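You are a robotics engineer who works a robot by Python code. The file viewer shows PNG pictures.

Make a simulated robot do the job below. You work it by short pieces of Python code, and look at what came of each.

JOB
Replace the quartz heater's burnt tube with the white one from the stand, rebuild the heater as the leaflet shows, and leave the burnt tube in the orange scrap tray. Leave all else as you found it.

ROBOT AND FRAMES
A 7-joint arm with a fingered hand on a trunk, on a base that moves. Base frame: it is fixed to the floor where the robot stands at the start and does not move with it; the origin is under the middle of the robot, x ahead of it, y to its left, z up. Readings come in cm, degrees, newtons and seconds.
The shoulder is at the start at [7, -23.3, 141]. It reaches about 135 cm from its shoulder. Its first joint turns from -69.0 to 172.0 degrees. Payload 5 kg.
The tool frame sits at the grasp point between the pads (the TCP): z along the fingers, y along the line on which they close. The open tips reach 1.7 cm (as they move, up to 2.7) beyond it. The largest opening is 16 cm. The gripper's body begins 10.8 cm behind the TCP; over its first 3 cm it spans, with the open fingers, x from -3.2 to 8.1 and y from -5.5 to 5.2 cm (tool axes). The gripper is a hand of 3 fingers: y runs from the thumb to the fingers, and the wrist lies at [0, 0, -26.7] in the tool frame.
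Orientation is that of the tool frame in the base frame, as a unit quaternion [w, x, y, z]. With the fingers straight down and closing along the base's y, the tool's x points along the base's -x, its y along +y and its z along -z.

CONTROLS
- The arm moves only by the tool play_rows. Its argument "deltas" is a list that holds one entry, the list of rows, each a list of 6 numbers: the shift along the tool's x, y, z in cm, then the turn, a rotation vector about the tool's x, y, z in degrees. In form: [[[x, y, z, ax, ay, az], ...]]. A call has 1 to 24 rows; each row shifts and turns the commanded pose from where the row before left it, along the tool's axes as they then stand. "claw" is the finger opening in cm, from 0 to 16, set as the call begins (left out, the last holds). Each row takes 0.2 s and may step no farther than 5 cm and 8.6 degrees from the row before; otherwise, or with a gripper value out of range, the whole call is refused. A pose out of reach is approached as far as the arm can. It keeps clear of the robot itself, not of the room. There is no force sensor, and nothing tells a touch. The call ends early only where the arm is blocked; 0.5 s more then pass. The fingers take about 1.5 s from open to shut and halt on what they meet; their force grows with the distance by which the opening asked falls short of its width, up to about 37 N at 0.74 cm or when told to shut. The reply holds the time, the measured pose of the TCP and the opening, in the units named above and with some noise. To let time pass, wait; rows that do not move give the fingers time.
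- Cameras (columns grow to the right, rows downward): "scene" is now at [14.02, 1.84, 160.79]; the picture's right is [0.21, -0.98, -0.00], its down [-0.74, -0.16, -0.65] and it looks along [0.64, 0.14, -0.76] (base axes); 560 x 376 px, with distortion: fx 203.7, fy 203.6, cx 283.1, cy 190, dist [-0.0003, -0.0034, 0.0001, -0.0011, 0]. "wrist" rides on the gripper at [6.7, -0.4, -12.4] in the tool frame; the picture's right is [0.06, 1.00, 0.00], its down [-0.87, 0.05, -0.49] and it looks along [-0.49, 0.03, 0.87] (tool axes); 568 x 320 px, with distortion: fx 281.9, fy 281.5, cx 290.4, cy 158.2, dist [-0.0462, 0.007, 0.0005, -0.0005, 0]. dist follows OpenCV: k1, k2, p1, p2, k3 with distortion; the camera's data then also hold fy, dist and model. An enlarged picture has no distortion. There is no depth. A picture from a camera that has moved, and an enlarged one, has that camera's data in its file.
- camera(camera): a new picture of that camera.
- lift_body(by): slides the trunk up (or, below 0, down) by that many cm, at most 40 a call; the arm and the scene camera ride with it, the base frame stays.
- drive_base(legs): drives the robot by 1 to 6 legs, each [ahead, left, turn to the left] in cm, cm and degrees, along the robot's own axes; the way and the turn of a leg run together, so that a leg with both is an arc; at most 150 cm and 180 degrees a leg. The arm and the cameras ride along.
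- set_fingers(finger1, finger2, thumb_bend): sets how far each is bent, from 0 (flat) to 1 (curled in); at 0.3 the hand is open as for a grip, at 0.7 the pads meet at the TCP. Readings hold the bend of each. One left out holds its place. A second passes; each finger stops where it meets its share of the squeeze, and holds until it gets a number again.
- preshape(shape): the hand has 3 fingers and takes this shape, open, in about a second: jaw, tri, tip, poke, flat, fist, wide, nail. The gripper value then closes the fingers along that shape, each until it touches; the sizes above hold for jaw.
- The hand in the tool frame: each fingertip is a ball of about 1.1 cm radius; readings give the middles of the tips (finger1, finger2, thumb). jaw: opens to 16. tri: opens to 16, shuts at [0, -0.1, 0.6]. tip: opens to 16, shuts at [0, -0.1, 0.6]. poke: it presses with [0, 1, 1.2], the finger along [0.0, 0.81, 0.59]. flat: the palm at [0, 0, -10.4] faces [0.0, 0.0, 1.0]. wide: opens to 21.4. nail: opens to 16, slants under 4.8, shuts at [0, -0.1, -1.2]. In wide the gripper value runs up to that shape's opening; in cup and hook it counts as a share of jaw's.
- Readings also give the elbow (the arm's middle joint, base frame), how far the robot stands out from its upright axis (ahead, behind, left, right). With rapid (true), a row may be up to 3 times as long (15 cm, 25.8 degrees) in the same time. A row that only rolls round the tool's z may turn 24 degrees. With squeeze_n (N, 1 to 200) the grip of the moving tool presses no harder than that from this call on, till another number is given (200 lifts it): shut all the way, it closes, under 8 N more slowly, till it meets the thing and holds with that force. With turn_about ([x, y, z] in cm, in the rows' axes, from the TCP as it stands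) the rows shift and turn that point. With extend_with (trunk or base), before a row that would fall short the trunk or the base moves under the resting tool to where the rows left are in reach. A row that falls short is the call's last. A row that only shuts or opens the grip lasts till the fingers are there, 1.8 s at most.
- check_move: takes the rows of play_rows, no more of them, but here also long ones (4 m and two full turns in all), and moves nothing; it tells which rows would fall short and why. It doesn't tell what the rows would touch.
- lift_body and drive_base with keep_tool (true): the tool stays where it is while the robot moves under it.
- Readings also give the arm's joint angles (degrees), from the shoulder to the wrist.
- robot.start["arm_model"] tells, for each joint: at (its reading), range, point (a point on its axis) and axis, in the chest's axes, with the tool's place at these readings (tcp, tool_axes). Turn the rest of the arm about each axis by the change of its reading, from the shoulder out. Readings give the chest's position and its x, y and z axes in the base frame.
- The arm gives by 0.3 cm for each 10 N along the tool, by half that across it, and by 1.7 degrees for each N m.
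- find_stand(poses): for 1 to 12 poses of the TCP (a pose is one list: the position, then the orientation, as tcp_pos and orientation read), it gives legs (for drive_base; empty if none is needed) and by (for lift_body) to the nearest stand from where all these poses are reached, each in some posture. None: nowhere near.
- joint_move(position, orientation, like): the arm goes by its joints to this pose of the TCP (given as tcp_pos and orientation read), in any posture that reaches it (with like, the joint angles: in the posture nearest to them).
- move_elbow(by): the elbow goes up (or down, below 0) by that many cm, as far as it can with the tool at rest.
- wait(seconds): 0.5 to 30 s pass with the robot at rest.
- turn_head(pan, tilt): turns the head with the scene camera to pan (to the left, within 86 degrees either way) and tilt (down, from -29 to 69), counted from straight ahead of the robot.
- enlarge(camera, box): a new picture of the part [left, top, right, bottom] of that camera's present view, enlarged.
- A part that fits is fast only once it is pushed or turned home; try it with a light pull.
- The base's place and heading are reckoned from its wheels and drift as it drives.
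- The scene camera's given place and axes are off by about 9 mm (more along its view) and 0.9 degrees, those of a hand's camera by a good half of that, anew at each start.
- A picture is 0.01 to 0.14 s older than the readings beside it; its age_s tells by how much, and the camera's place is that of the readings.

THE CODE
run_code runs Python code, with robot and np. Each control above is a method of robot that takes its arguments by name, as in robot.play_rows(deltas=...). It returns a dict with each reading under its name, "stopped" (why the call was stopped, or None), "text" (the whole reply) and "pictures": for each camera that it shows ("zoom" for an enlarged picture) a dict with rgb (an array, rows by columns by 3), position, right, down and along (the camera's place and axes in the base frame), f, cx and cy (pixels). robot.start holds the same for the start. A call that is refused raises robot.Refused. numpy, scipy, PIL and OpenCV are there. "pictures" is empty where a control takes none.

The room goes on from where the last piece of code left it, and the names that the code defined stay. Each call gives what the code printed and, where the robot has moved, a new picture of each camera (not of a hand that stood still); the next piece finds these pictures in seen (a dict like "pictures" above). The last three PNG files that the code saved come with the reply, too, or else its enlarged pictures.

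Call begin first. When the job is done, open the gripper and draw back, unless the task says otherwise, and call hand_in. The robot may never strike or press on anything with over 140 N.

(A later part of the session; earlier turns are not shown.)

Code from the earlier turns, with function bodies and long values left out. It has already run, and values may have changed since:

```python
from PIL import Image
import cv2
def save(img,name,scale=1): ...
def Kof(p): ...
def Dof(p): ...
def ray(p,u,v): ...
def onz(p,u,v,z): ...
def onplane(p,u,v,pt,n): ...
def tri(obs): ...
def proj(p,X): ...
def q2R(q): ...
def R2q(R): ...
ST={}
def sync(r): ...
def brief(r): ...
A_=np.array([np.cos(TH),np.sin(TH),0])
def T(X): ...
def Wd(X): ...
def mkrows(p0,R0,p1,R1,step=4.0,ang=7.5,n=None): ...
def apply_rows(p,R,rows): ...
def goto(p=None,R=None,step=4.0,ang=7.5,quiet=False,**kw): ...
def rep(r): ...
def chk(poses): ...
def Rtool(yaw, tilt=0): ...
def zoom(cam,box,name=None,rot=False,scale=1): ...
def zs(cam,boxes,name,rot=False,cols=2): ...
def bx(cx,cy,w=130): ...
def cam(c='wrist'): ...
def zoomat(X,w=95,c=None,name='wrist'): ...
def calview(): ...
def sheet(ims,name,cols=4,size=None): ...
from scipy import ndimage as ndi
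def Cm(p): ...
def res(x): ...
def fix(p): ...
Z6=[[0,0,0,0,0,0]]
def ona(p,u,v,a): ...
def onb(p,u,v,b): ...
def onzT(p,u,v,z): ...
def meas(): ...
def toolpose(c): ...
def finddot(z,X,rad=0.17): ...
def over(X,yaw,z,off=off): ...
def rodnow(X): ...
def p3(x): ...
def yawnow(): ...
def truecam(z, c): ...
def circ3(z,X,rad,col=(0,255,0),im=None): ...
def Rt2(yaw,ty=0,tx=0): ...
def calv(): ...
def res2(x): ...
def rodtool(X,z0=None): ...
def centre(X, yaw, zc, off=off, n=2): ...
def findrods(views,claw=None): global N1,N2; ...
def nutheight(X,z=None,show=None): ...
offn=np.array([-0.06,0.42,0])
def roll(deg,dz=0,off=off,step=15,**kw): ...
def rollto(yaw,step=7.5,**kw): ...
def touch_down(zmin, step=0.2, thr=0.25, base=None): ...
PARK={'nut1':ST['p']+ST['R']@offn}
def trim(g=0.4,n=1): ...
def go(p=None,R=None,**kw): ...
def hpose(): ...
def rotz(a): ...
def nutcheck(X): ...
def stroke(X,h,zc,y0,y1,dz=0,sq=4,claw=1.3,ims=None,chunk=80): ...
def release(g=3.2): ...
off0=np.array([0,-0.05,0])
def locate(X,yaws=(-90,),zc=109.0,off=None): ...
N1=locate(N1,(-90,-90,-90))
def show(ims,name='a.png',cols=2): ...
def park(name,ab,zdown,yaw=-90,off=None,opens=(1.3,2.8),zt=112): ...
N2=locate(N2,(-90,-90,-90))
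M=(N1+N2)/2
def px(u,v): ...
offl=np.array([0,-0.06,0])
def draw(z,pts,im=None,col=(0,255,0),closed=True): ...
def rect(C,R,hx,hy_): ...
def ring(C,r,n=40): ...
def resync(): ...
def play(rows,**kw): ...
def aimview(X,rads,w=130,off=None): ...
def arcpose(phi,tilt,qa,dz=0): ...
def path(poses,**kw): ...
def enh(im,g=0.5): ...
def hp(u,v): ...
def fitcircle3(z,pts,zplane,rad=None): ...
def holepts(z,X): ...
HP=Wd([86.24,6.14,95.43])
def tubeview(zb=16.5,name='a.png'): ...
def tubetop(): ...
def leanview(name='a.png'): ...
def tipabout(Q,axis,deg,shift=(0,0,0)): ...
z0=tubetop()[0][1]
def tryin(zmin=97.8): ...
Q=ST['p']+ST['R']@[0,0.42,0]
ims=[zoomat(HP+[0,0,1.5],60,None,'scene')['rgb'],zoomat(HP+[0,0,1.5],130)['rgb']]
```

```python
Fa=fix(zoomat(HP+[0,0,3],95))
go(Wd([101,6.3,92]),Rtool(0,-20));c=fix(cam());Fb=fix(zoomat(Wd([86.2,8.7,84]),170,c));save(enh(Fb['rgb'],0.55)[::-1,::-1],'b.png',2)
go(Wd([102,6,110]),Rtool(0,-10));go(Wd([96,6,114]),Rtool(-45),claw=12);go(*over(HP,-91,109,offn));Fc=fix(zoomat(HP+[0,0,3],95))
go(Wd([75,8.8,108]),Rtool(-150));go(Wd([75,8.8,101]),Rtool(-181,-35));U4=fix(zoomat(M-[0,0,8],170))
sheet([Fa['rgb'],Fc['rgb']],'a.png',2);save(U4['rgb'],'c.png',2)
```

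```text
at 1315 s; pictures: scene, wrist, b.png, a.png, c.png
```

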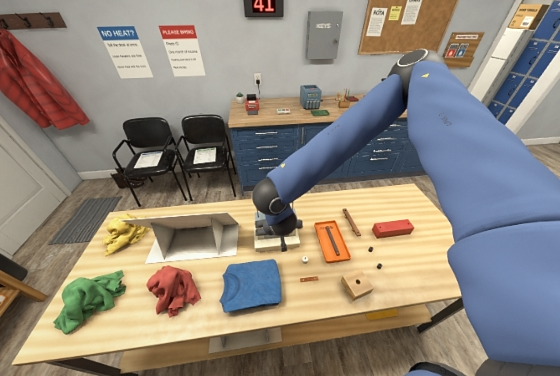

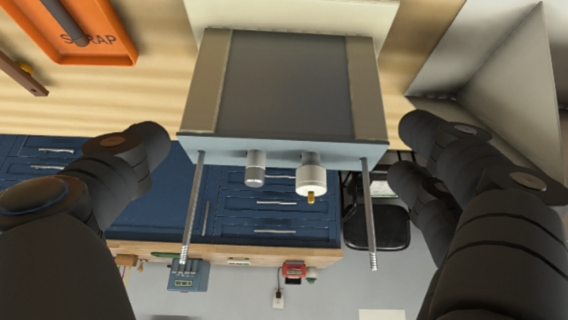

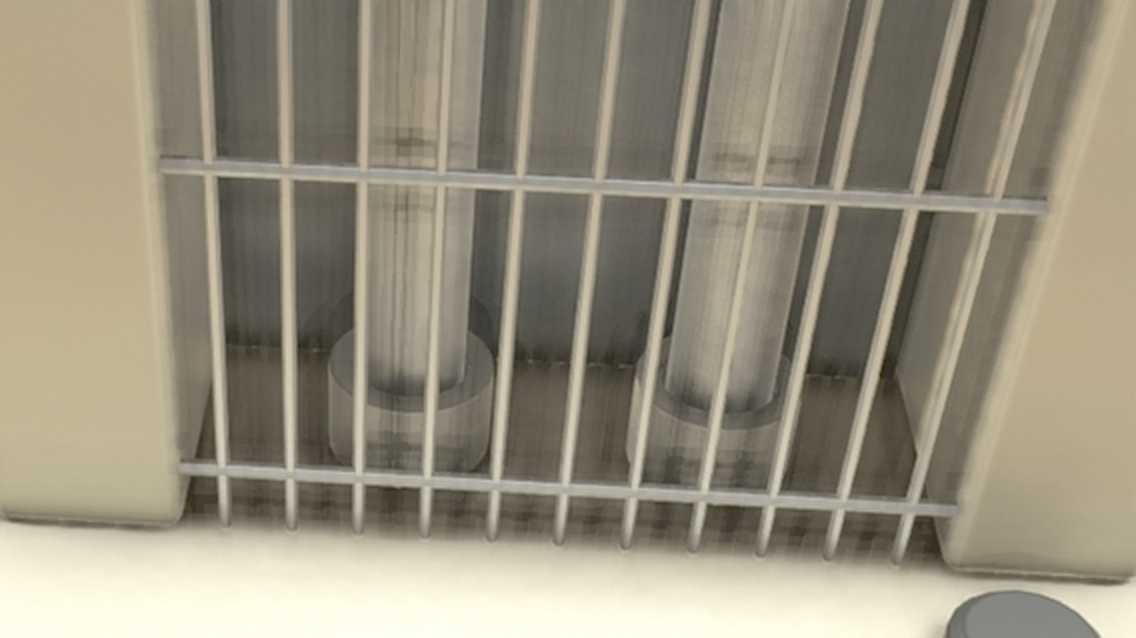

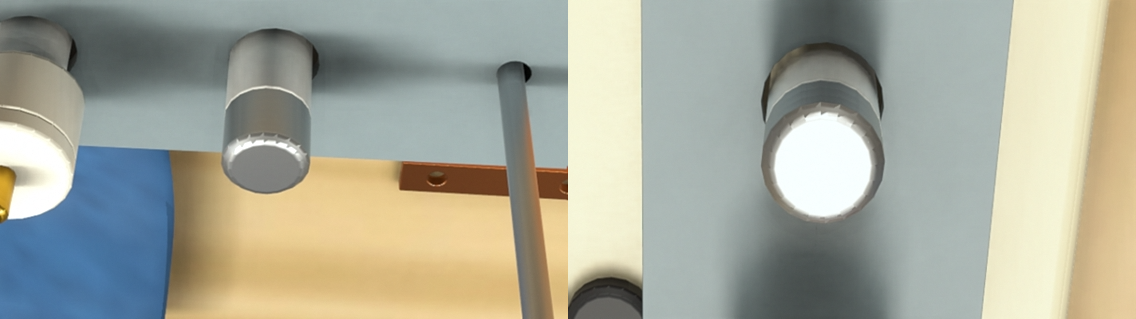

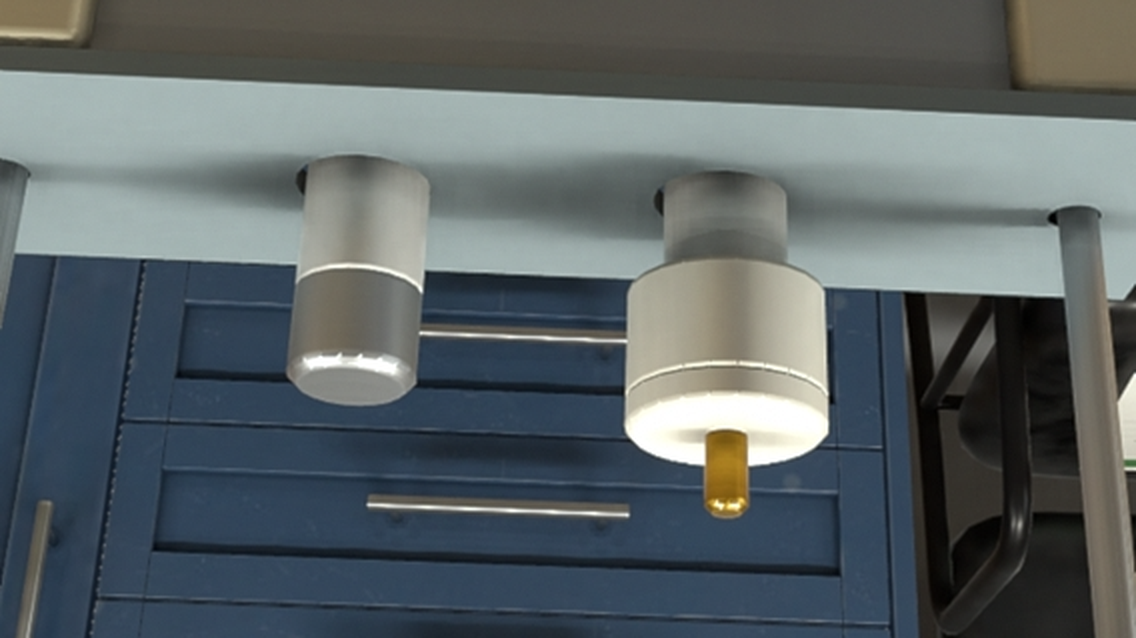

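```python
TB2,e=tri([(Fa,265,169),(Fc,823-568,167),(U4,*px(351,385))]);print('new tube top',T(TB2),e)
go(Wd([72,3,106]),Rtool(-150),claw=3.8);pp,RR=PARK['cap'];Xc=pp+RR@offn
go(*over(Xc,-90,95,offn));go(*over(Xc,-90,84,offn));go(*over(Xc,-90,82.5,offn),step=1)
Xc[2]=79.0
show([aimview(Xc,[(1.4,78.85),(0.27,80.0)],150)],cols=1)
```

```text
new tube top [86.2   6.15 98.44] [0.1  0.13 0.05]
at 1324 s; pictures: scene, wrist, a.png
```

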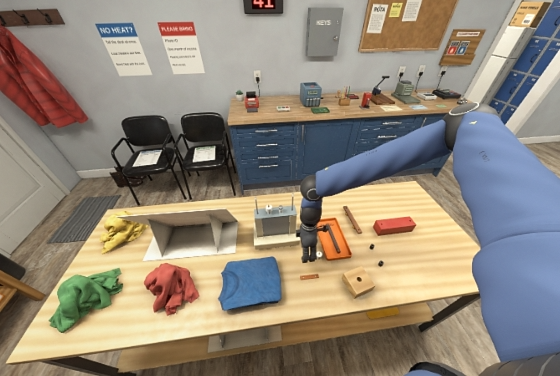

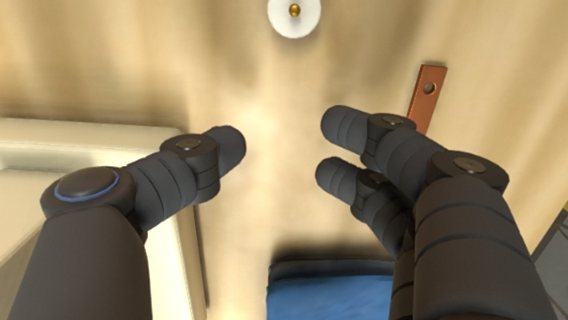

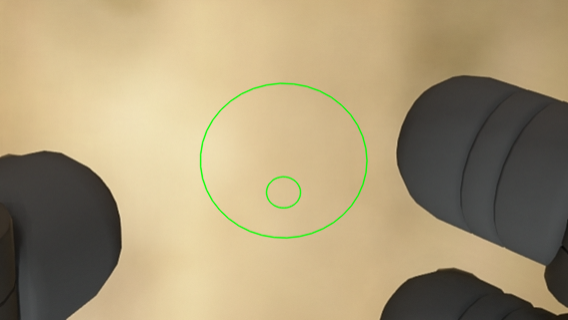

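```python
r=robot.wait(seconds=0.5);print(r['text']);print(T(r['tcp_pos']),T(ST['p']),T(pp),T(Xc))
cf=fix(cam());print('cap',onzT(cf,294,10,80),'link',onzT(cf,429,88,77.3),'base corner',onzT(cf,185,128,81))
save(zoomat(Wd([75,-12,78]),150,None,'scene')['rgb'],'a.png',1.8)
```

```text
time: 1324.9
tcp_pos: [71.38, 13.01, 82.57]
orientation: [-0.001, 0.782, -0.623, -0.001]
finger_gap: 3.89
shape: jaw
bend: [0.61, 0.61, 0.6]
fingertips: [[1.47, 2.92, 0.56], [-1.54, 2.82, 0.53], [0.02, -3.15, 0.41]]
joint angles: [93.2, 35.5, -125.3, 114.8, -58.2, -11.3, -14.6]
elbow: [71.89, -22.83, 141.67]
trunk travel left (down, up): [-80.1, 13.9]
robot x, y, heading: [6.69, 17.02, 12.9]
stands out: [70.4, 28.0, 28.0, 63.5]
chest position: [7.56, 16.72, 140.97]
chest axes: [[0.9748, 0.2229, -0.0045], [-0.2228, 0.9748, 0.0037], [0.0052, -0.0026, 1.0]]
head pan, tilt: [-8.1, 42.0]
[72.49 -3.06 82.57] [72.43 -3.01 82.52] [72.42 -3.06 78.98] [72. -3. 79.]
cap [72.17 -9.55 80.  ] link [63.16 -5.51 77.3 ] base corner [77.8 -3.5 81. ]
at 1325 s; pictures: scene, wrist, a.png
```

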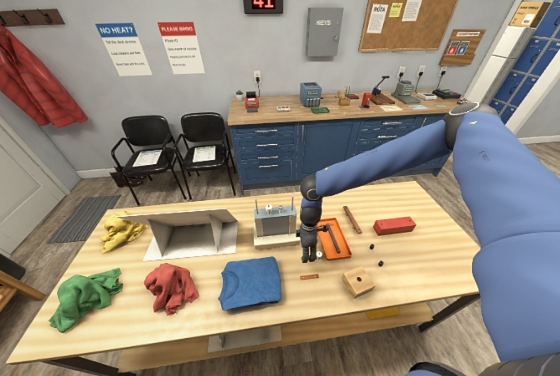

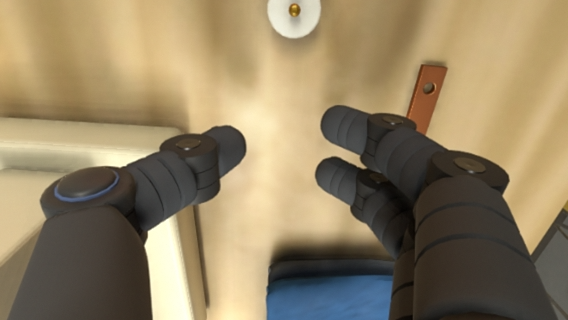

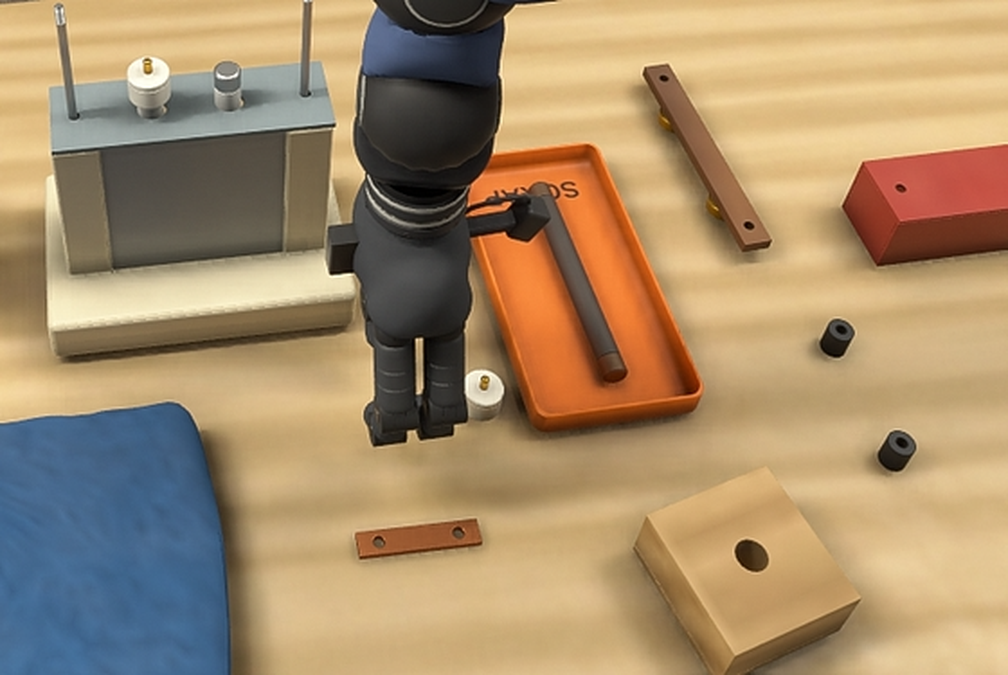

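```python
import os,glob
fs=sorted(glob.glob('*.png'),key=os.path.getmtime);print(fs[-22:])
ws=[f for f in fs if 'wrist' in f][-12:]
ims=[]
for f in ws:
    im=np.array(Image.open(f).convert('RGB'));im=cv2.resize(im,(378,213));cv2.putText(im,f,(5,15),0,0.5,(255,0,0),1);ims.append(im)
sheet(ims,'a.png',3)
```

```text
['v0.png', 'v1.png', 'v2.png', 'b.png', 'c.png', 'a.png']
Traceback (most recent call last):
  File "code111", line 8, in <module>
    sheet(ims,'a.png',3)
    ~~~~~^^^^^^^^^^^^^^^
  File "code15", line 23, in sheet
    save(np.vstack([np.hstack(ims[i:i+cols]) for i in range(0,len(ims),cols)]),name)
         ~~~~~~~~~^^^^^^^^^^^^^^^^^^^^^^^^^^^^^^^^^^^^^^^^^^^^^^^^^^^^^^^^^^^^
ValueError: need at least one array to concatenate
at 1325 s; pictures: none, as the robot has not moved
```

```python
Xc=onz(cf,294,10,80.0)
goto(ST['p']+[0,0,3],step=1,quiet=True);go(*over(Xc,-100,85.5,offn),step=1);go(*over(Xc,-100,82.8,offn),step=0.8)
show([aimview(Xc-[0,0,1],[(1.4,78.85),(0.27,80.0)],150),cam()['rgb']])
```

```text
at 1330 s; pictures: scene, wrist, a.png
```

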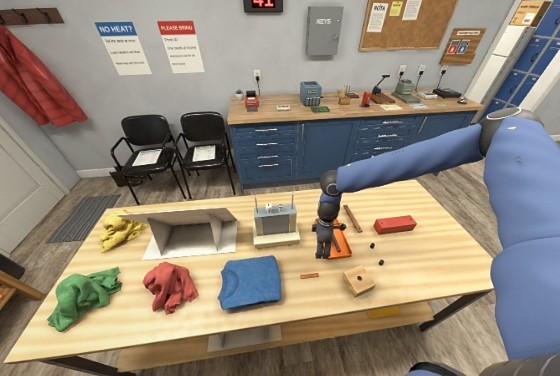

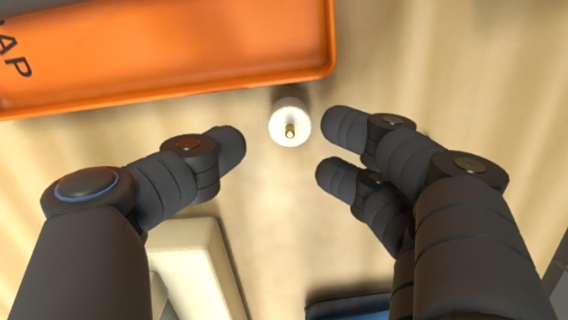

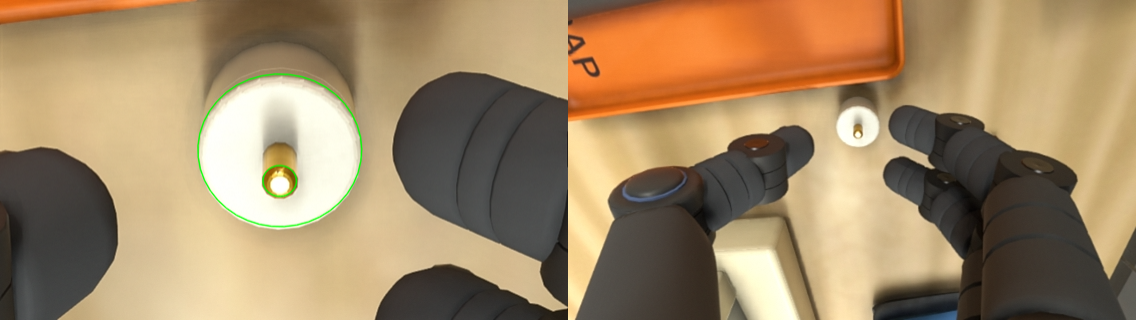

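```python
r=goto(*over(Xc,-100,79.1,offn),step=0.5,claw=3.3)
r=play(Z6*7,claw=1.3,squeeze_n=5);print(r['finger_gap'],r['fingertips'])
goto(ST['p']+[0,0,2],step=0.4,quiet=True);go(Wd([74,-3,92]),step=2);go(Wd([76,6.1,105]),Rtool(-91),step=2);go(*over(TB2,-91,105,offn),step=1.5);go(*over(TB2,-91,104.5,offn),step=0.5)
robot.wait(seconds=0.5);c=cam();P,R=toolpose(c);cf=fix(c)
za=fix(zoomat(P+R@[0,0.4,0.5],130,cf));zb=fix(zoomat(TB2,95,cf))
im=draw(za,ring(P+R@[0,0.3,0.3],1.4));im=draw(za,ring(P+R@[0,0.3,2.3],1.4),im);im=draw(za,ring(P+R@[0,0.3,-0.8],0.27),im)
imb=draw(zb,ring(TB2,0.7))
show([im,imb,c['rgb'],zoomat(TB2+[0,0,2],60,None,'scene')['rgb']])
```

```text
t 1331.8 tcpT [72.41 -9.66 78.91] errT [-0.15  0.02 -0.19] errR [-0.03  0.25 -0.32] gap 3.22 j [90.0, 42.3, -124.4, 112.9, -58.1, -12.8, -12.5] elbT [ 61.22 -43.39 137.79]
1.72 [[1.55, 1.83, 0.56], [-1.45, 1.92, 0.61], [0.04, -2.06, 0.52]]
at 1345 s; pictures: scene, wrist, a.png
```

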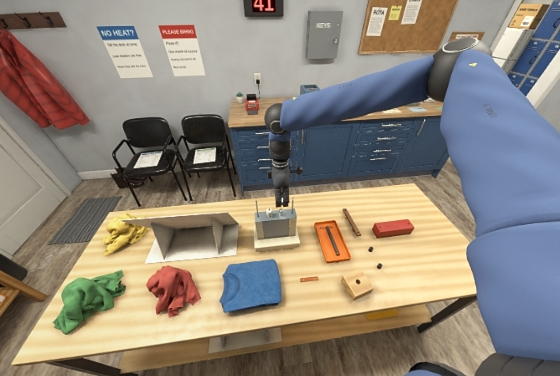

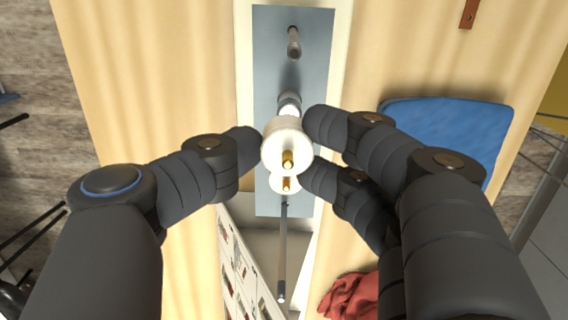

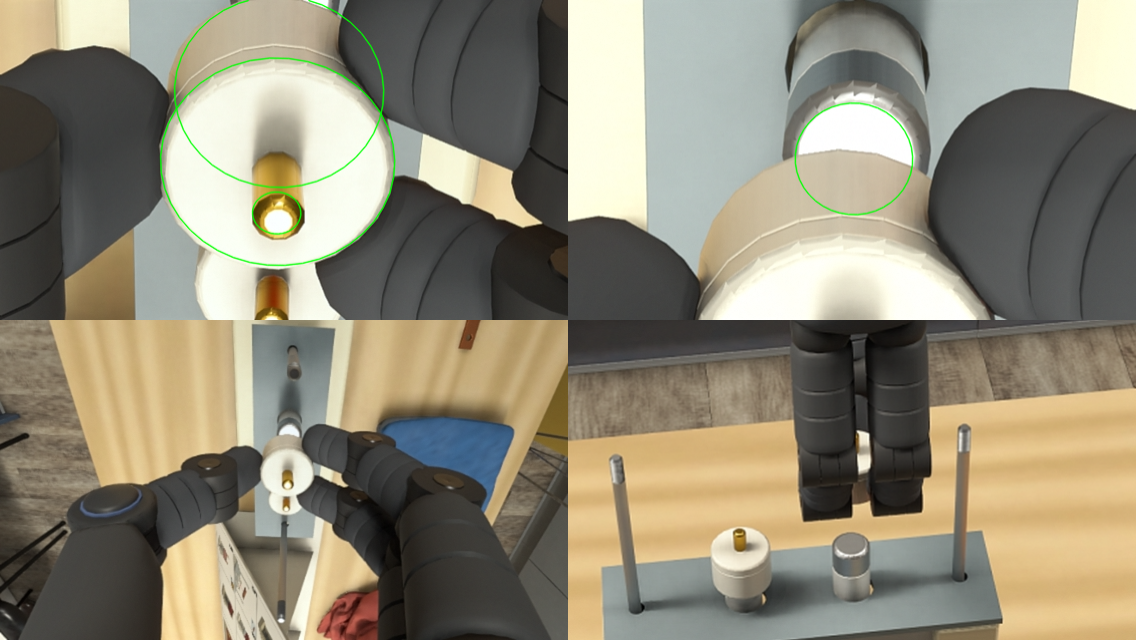

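```python
q=R.T@(TB2-P);print(q)
goto(ST['p']+ST['R']@[q[0]-0.0,q[1]+0.02-0.23,0],quiet=True)
goto([ST['p'][0],ST['p'][1],101.3],step=0.6,quiet=True)
def pintip():
    c=cam();P,R=toolpose(c);z=fix(zoomat(P+R@[0,0.3,-0.8],95,fix(c)));g=z['rgb'].astype(int)
    m=(g[...,0]-g[...,2]>70);m=ndi.binary_fill_holes(ndi.binary_closing(m,iterations=3));lab,n=ndi.label(m);u,v=proj(z,P+R@[0,0.3,-0.7])[0];i=lab[int(v),int(u)]
    if i==0: return None
    cy,cx=ndi.center_of_mass(lab==i);o,d=ray(z,cx,cy);o=R.T@(o-P);d=R.T@d;q=o+d*(0-o[0])/d[0];return np.round(q[1:],2)
t0_=pintip();print(t0_)
while ST['p'][2]>99.1:
    r=goto(ST['p']+[0,0,-min(0.3,ST['p'][2]-99.05)],step=0.15,quiet=True);t=pintip();e=r['tcp_pos'][2]-ST['p'][2];print(round(ST['p'][2],2),round(e,2),t)
    if t is None or t[1]<t0_[1]-0.2 or e>0.3: break
show([zoomat(TB2,170)['rgb'],zoomat(TB2+[0,0,2],60,None,'scene')['rgb']])
```

```text
[-0.1   0.34  6.  ]
[ 0.31 -0.43]
101.0 0.03 [ 0.31 -0.44]
100.7 0.04 [ 0.31 -0.44]
100.4 0.02 [ 0.31 -0.44]
100.1 -0.09 [ 0.31 -0.44]
99.8 0.02 [ 0.29 -0.47]
99.5 0.06 [ 0.29 -0.47]
99.2 0.09 [ 0.29 -0.46]
99.05 0.14 [ 0.29 -0.46]
at 1353 s; pictures: scene, wrist, a.png
```

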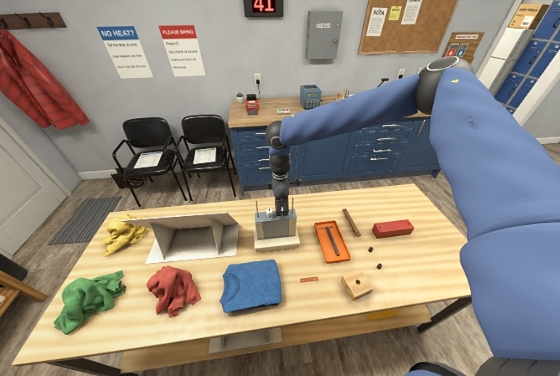

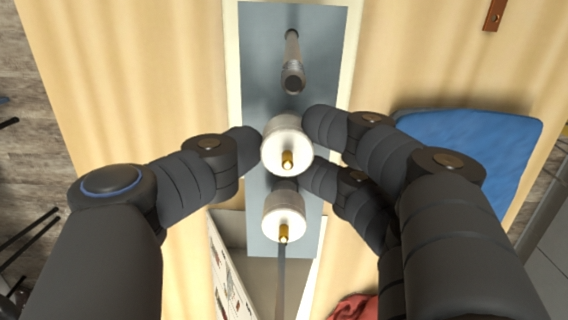

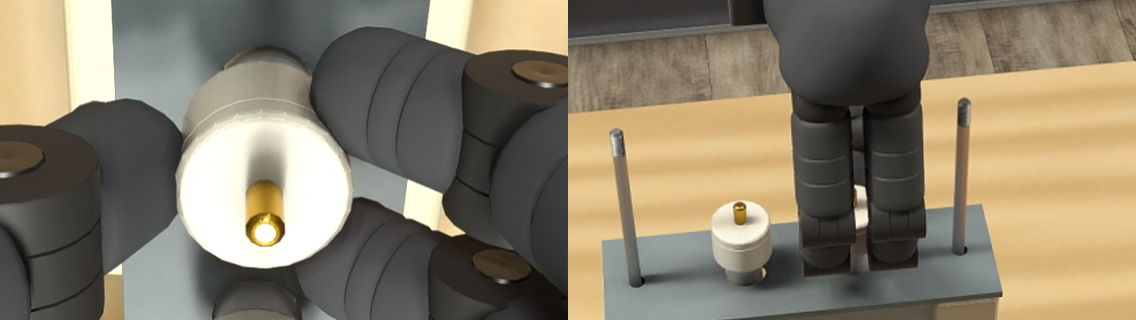

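```python
r=goto(ST['p']+[0,0,-0.15],step=0.15);print(pintip())
goto(ST['p']+[0,0,0.15],quiet=True)
for g in (2.2,3.4): play(Z6*2,claw=g,squeeze_n=10)
goto(ST['p']+[0,0,4],step=1,quiet=True)
Pm=Wd([86.25,8.75,100.07])
go(*over(Pm,-91,106,off0),claw=6,step=1.5);G1=fix(zoomat(Pm,150))
go(*over(Pm,-91,109,off0));go(*over(Pm,-181,108,off0));G2=fix(zoomat(Pm,150))
go(Wd([75,8.8,108]),Rtool(-181,-20));go(Wd([75,8.8,101]),Rtool(-181,-35),claw=12);G3=fix(zoomat(M-[0,0,8],170))
save(G1['rgb'],'a.png',2);save(G2['rgb'],'b.png',2);save(G3['rgb'],'c.png',2)
```

```text
t 1353.2 tcpT [86.35  6.18 98.97] errT [-0.1   0.02  0.07] errR [-0.09 -0.1  -0.3 ] gap 1.68 j [101.9, 25.1, -118.1, 101.1, -65.7, 5.6, -14.0] elbT [ 68.8  -29.01 152.35]
[ 0.29 -0.46]
at 1366 s; pictures: scene, wrist, a.png, b.png, c.png
```

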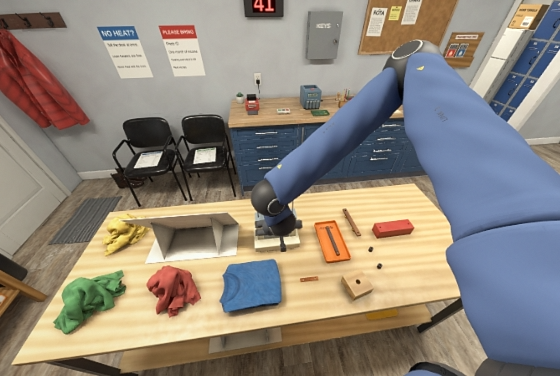

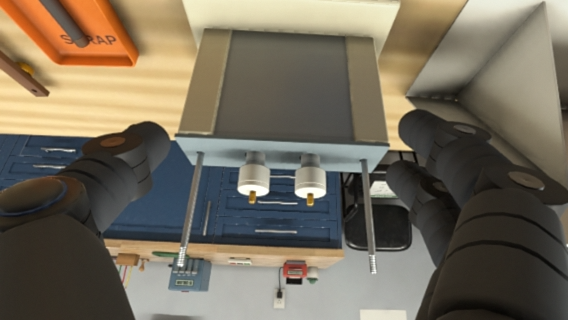

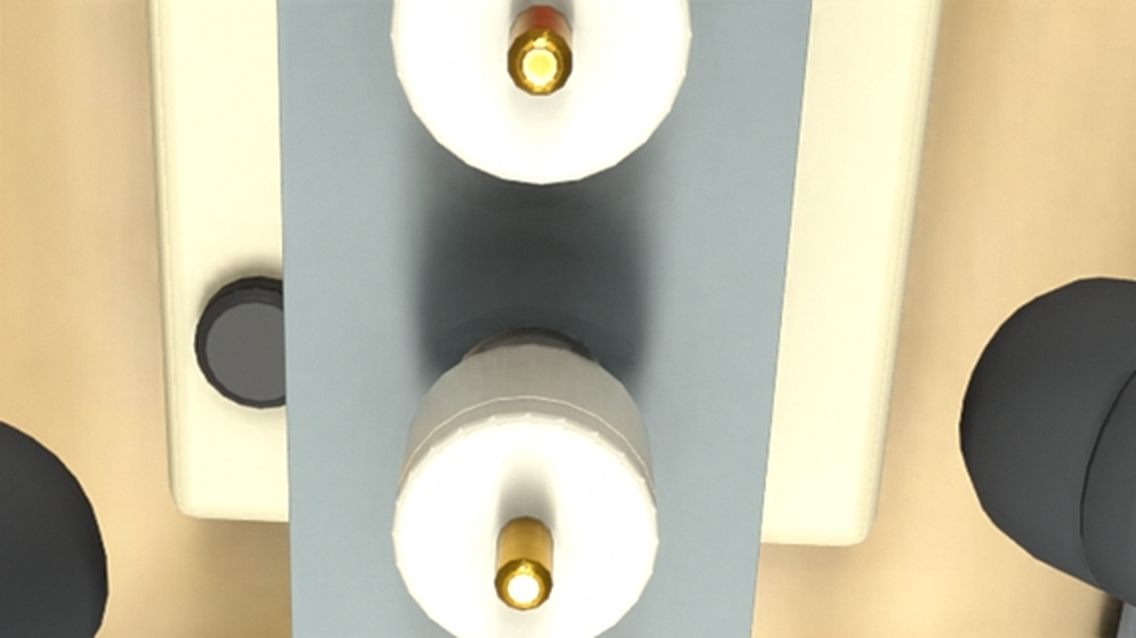

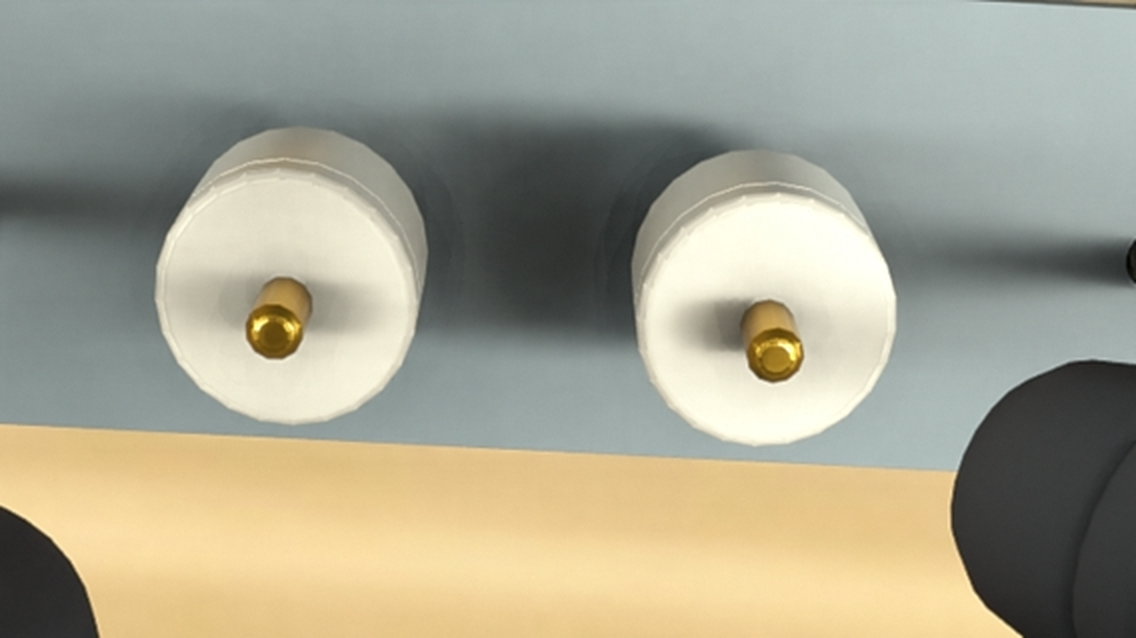

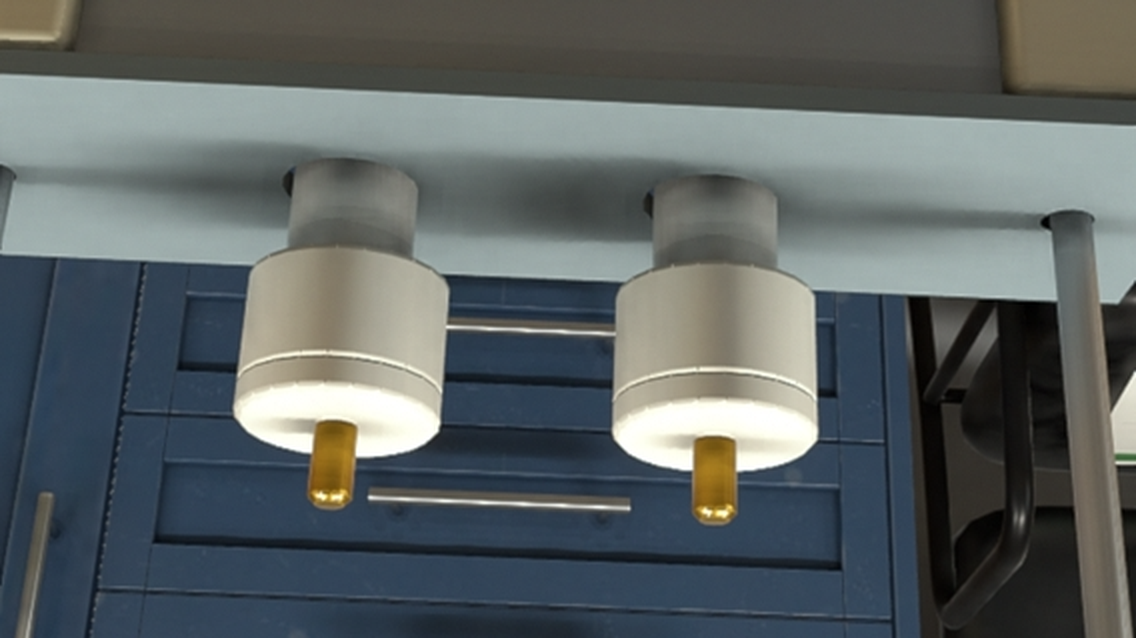

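```python
P1,e1=tri([(G1,*px(539,66)),(G2,*px(274,332)),(G3,*px(330,503))]);P2,e2=tri([(G1,*px(523,588)),(G2,*px(776,358)),(G3,*px(714,519))]);print(T(P1),e1,T(P2),e2,np.linalg.norm(P1-P2))
go(Wd([70,3,106]),Rtool(-135),claw=4);go(Wd([63,-3,98]),Rtool(-90),step=3)
robot.preshape(shape='nail');play(Z6*4,claw=2.6)
go(Wd([63,-3,88]),step=2);go(Wd([63,-3,81]),step=1.2);go(Wd([63,-3,80]),step=0.6)
def blob(z,X,mask,rmax=60):
    lab,n=ndi.label(mask);u,v=proj(z,X)[0];best=None
    for i in range(1,n+1):
        a=(lab==i).sum()
        if a<60: continue
        cy,cx=ndi.center_of_mass(lab==i);e=np.hypot(cx-u,cy-v)
        if e<rmax and (best is None or e<best[0]): best=(e,cx,cy,a)
    return best
c=cam();P,R=toolpose(c);zl=fix(zoomat(Wd([63,-3,77.3]),260,fix(c)));C=P+R@offl;C[2]=77.3
save(draw(zl,rect(C,R,3.95,0.775)),'a.png',2)
```

```text
[ 86.2    6.16 100.14] [0.03 0.05 0.07] [ 86.26  11.28 100.14] [0.03 0.07 0.06] 5.119225389303545
at 1380 s; pictures: scene, wrist, a.png
```

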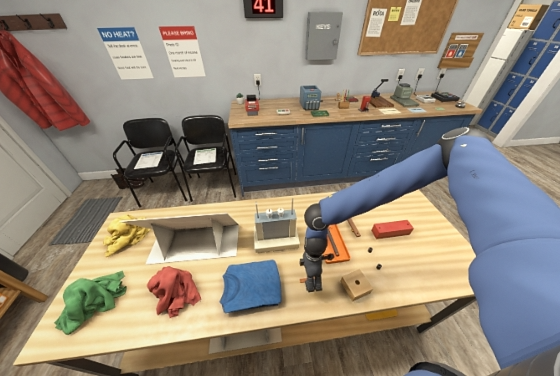

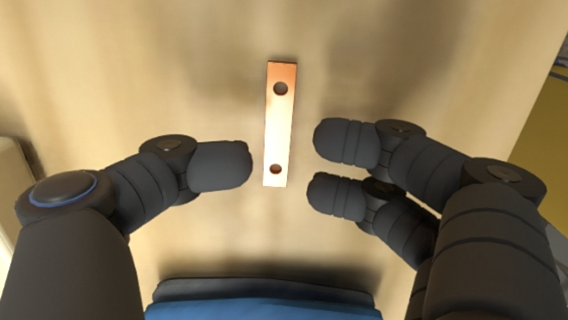

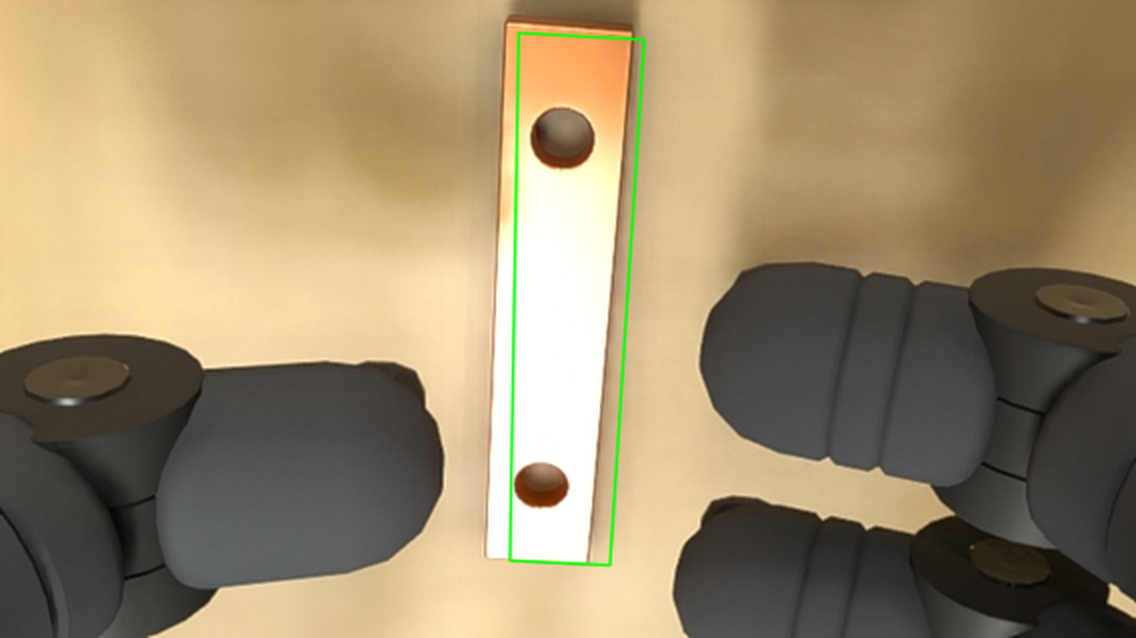

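```python
h1=onz(zl,*px(563,137),77.3);h2=onz(zl,*px(541,484),77.3);d=T(h2-h1);lyw=-90-np.degrees(np.arctan2(d[0],d[1]));Lk=(h1+h2)/2;print(T(Lk),lyw,np.linalg.norm(d))
dP=ST['p']-P;dP[2]=0
goto(*over(Lk+0.5*dP,lyw,78,offl),step=0.8,quiet=True,claw=2.1)
r=goto(*over(Lk+0.5*dP,lyw,76.8,offl),step=0.2)
r=play(Z6*7,claw=0.4,squeeze_n=4);print(r['finger_gap'],r['fingertips']);ims=[zoomat(Lk,260)['rgb']]
r=goto(ST['p']+[0,0,1.5],step=0.3);print(r['finger_gap'],r['fingertips']);ims.append(zoomat(Lk+[0,0,1.5],260)['rgb'])
show(ims)
```

```text
[63.27 -2.99 77.3 ] -91.71500541325464 5.230580710031974
t 1382.9 tcpT [63.19 -3.07 76.86] errT [-0.03 -0.06  0.06] errR [-0.23  0.11  0.41] gap 2.1 j [83.2, 36.1, -126.1, 118.1, -56.2, -22.9, -11.5] elbT [ 64.3  -38.65 135.99]
1.04 [[1.49, 1.52, -1.23], [-1.51, 1.51, -1.21], [0.05, -1.73, -1.35]]
t 1385.8 tcpT [63.04 -3.14 78.26] errT [-0.18 -0.12 -0.04] errR [-0.3   0.2   0.25] gap 0.95 j [84.2, 36.5, -125.7, 119.5, -57.3, -22.5, -10.6] elbT [ 64.36 -38.92 137.1 ]
0.95 [[1.49, 1.37, -1.16], [-1.5, 1.46, -1.17], [0.05, -1.73, -1.35]]
at 1386 s; pictures: scene, wrist, a.png
```

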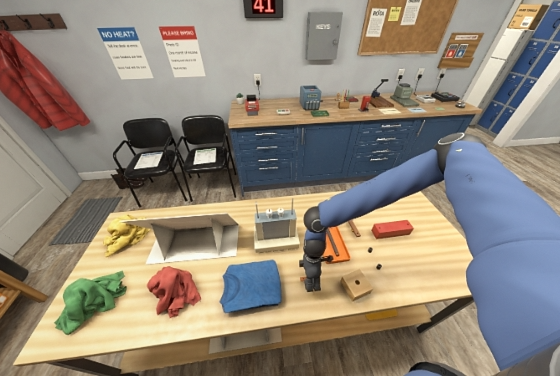

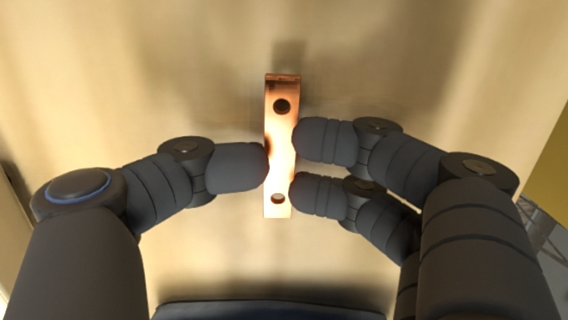

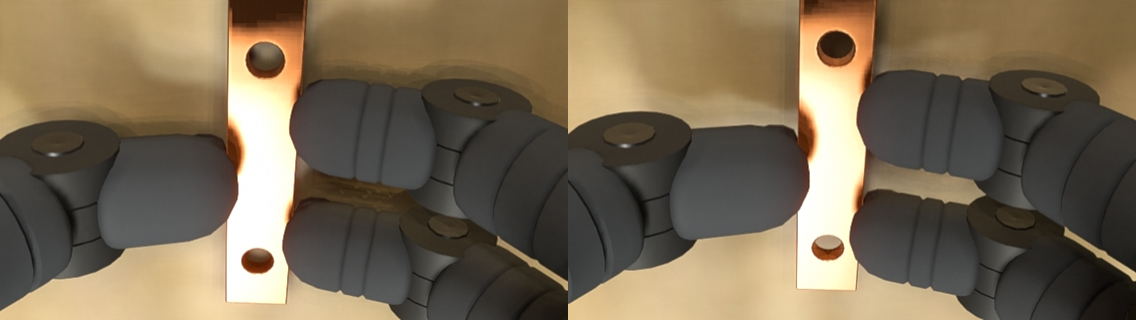

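```python
go(Wd([65,-2,90]),step=2);go(Wd([76,8.7,102.5]),Rtool(-90.8),step=2)
c=cam();P,R=toolpose(c);zl=fix(zoomat(P,260,fix(c)))
Pm=(P1+P2)/2;d=T(P2-P1);pyw=-90-np.degrees(np.arctan2(d[0],d[1]));print(pyw)
go(*over(Pm,pyw,102.5,offl),step=1.2);go(*over(Pm,pyw,101.3,offl),step=0.5);go(*over(Pm,pyw,100.6,offl),step=0.4)
def linkview(name='a.png'):
    c=cam();P,R=toolpose(c);cf=fix(c);ims=[]
    for Pp,sx in ((P1,1),(P2,-1)):
        z=fix(zoomat(Pp,95,cf));im=draw(z,ring(Pp-[0,0,1.15],1.4),col=(255,0,0));im=draw(z,ring(Pp,0.2),im,col=(255,0,0))
        im=draw(z,ring(P+R@[sx*2.6,-0.06,-0.45],0.4),im);ims.append(im[:,80:490])
    save(np.hstack(ims),name,1.38);print([R.T@(Pp-P) for Pp in (P1,P2)])
linkview()
```

```text
-90.68189815571779
[array([ 2.52, -0.11,  0.3 ]), array([-2.6, -0.1,  0.3])]
at 1396 s; pictures: scene, wrist, a.png
```

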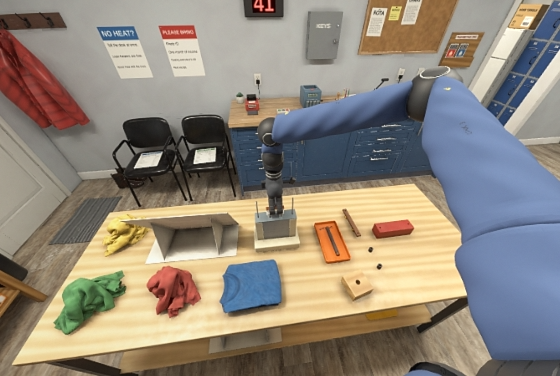

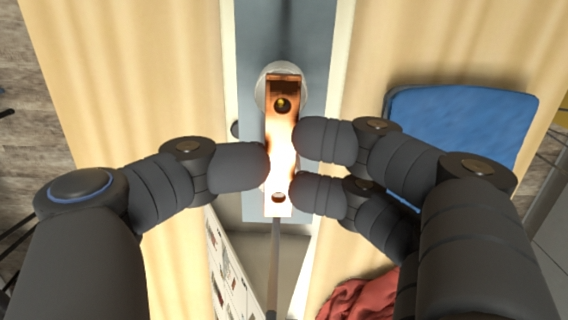

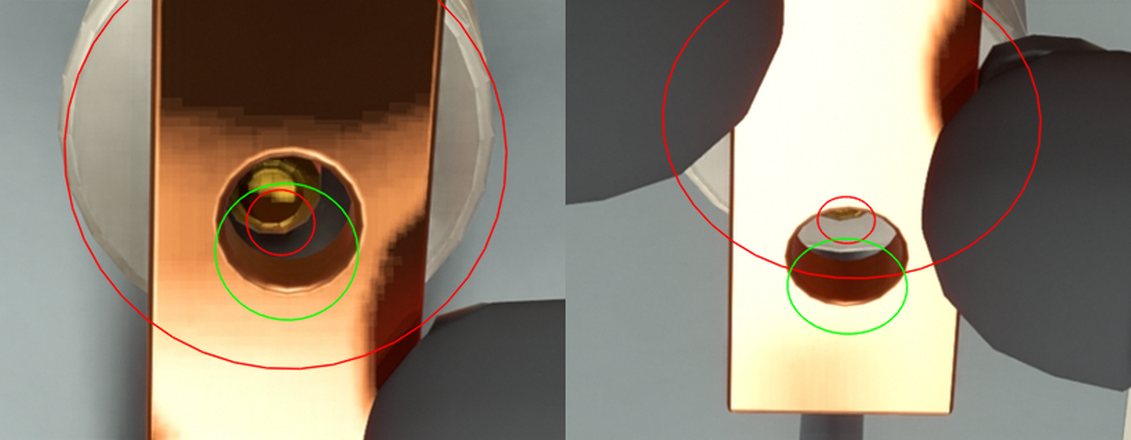

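```python
goto(ST['p']+ST['R']@[-0.04,-0.09,0],ST['R']@rotz(-0.5),quiet=True)
r=goto([ST['p'][0],ST['p'][1],99.75],step=0.15);robot.wait(seconds=0.5);linkview('b.png')
```

```text
t 1398.3 tcpT [86.16  8.71 99.65] errT [-0.09 -0.03 -0.1 ] errR [ 0.1   0.19 -0.24] gap 0.79 j [99.0, 24.2, -112.6, 100.0, -70.1, 4.7, -14.5] elbT [ 69.67 -27.78 150.49]
[array([ 2.73, -0.03, -0.45]), array([-2.39, -0.07, -0.45])]
at 1399 s; pictures: scene, wrist, b.png
```

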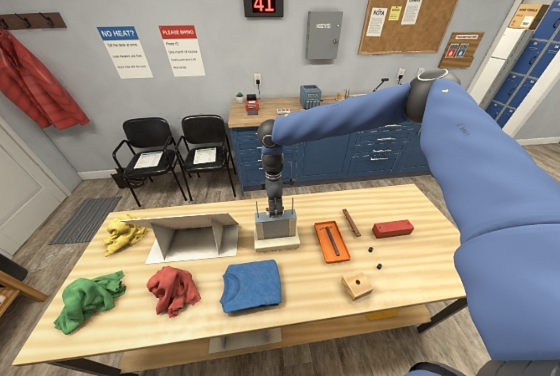

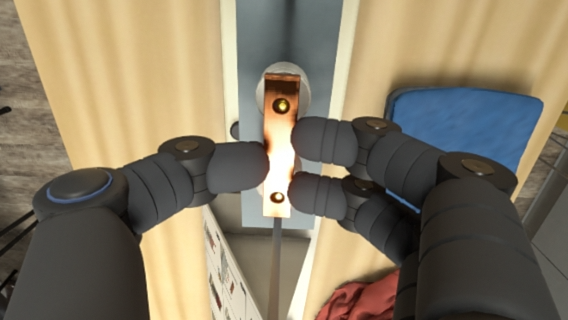

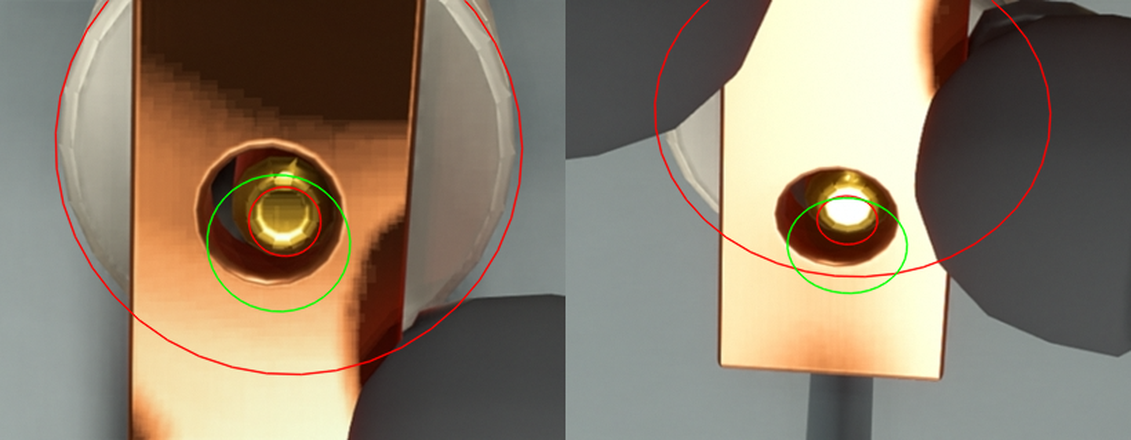

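```python
r=goto(ST['p']+ST['R']@[0,0.06,0.65],step=0.15)
for g in (1.3,2.2): play(Z6*2,claw=g,squeeze_n=10)
goto(ST['p']+[0,0,3],step=0.6,quiet=True);ims=[zoomat(Pm,260)['rgb']]
go(ST['p']+[0,0,7],step=1.5);robot.preshape(shape='jaw')
go(Wd([75,8.8,109]),Rtool(-160,-15));go(Wd([75,8.8,101]),Rtool(-181,-35),claw=12,step=2);G3=fix(zoomat(M-[0,0,8],170))
show(ims,cols=1);save(G3['rgb'],'c.png',2)
```

```text
t 1400.1 tcpT [86.04  8.74 99.14] errT [-0.14 -0.01  0.04] errR [ 0.1   0.19 -0.24] gap 0.78 j [98.5, 24.2, -112.7, 100.0, -69.8, 4.2, -14.5] elbT [ 69.9  -27.79 149.8 ]
at 1411 s; pictures: scene, wrist, a.png, c.png
```

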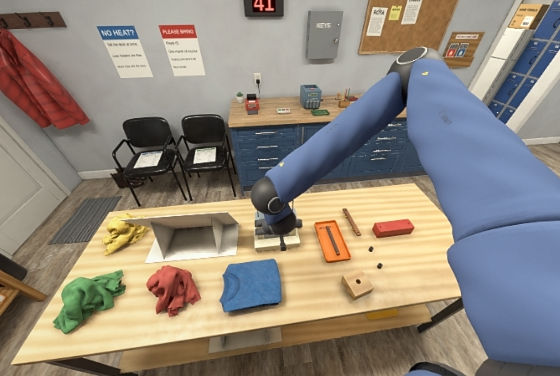

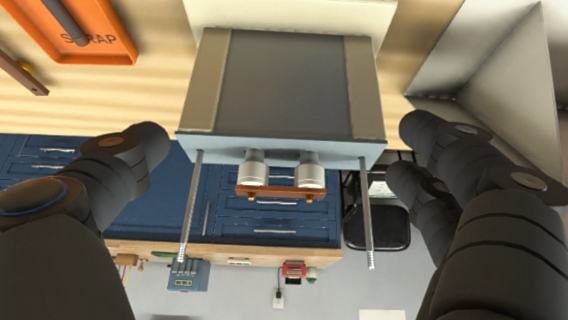

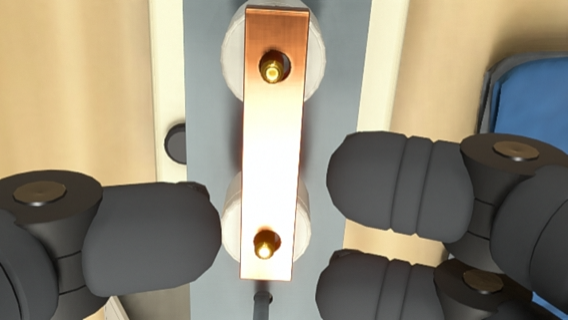

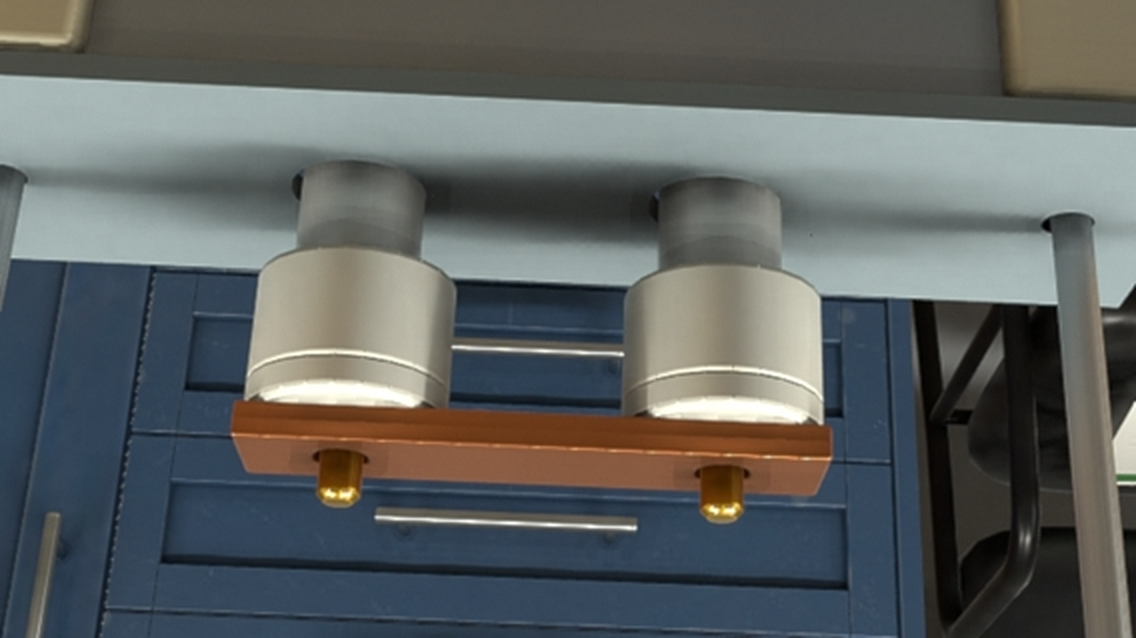

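```python
go(Wd([76,6,110]),Rtool(-150),step=2)
findrods([(Wd([86,6,112]),-135),(Wd([86,4,111]),-90),(Wd([86,2,112]),-90),(Wd([86,4,112]),-90),(Wd([86,3,111]),-90)],claw=9);Cc,hy=hpose();print(Cc,hy,np.linalg.norm(N2-N1))
Xh=Wd([82,-52,82.4])
go(Wd([84,-35,110]));go(*over(Xh,-90,98,np.array([-3,0,0])),step=3);go(*over(Xh,-90,90,np.array([-3,0,0])),step=1.5)
def darkhole(X,w=95,c=None,redtop=True):
    c=c or cam();z=fix(zoomat(X,w,fix(c)));g=z['rgb'].astype(int)
    ref=np.median(g.reshape(-1,3),0)
    m=(g[...,0]<0.62*np.percentile(g[...,0],60))|((g[...,0]-g[...,1])<12)
    m=ndi.binary_fill_holes(ndi.binary_opening(m,iterations=2))
    lab,n=ndi.label(m);u,v=proj(z,X)[0];best=None
    for i in range(1,n+1):
        a=(lab==i).sum()
        if a<300 or a>30000: continue
        cy,cx=ndi.center_of_mass(lab==i);e=np.hypot(cx-u,cy-v)
        if best is None or e<best[0]: best=(e,cx,cy,a)
    return z,best
hs=[];ims=[]
for sgn in (-1,1):
    z,b=darkhole(Xh+Wd([0,7.83*sgn,0]));X=onz(z,b[1],b[2],82.4);hs.append(X);im=z['rgb'].copy();cv2.circle(im,(int(b[1]),int(b[2])),2,(0,255,0),-1);ims.append(im);print(T(X),b)
print(np.linalg.norm(hs[1]-hs[0]));show(ims)
```

```text
5 [ 86.11   0.92 105.5 ] [0.06 0.04 0.  ]
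5 [ 86.41  16.56 105.5 ] [0.06 0.03 0.  ]
[ 86.26   8.74 105.5 ] -1.106713447361275 15.635803220417099
[ 81.97 -59.67  82.4 ] (np.float64(14.848573255592257), np.float64(286.4101907201822), np.float64(173.02988898377455), np.int64(3513))
[ 82.   -43.93  82.4 ] (np.float64(11.417667519151799), np.float64(281.0753604193971), np.float64(170.5078636959371), np.int64(1526))
15.740847569218129
at 1431 s; pictures: scene, wrist, a.png
```

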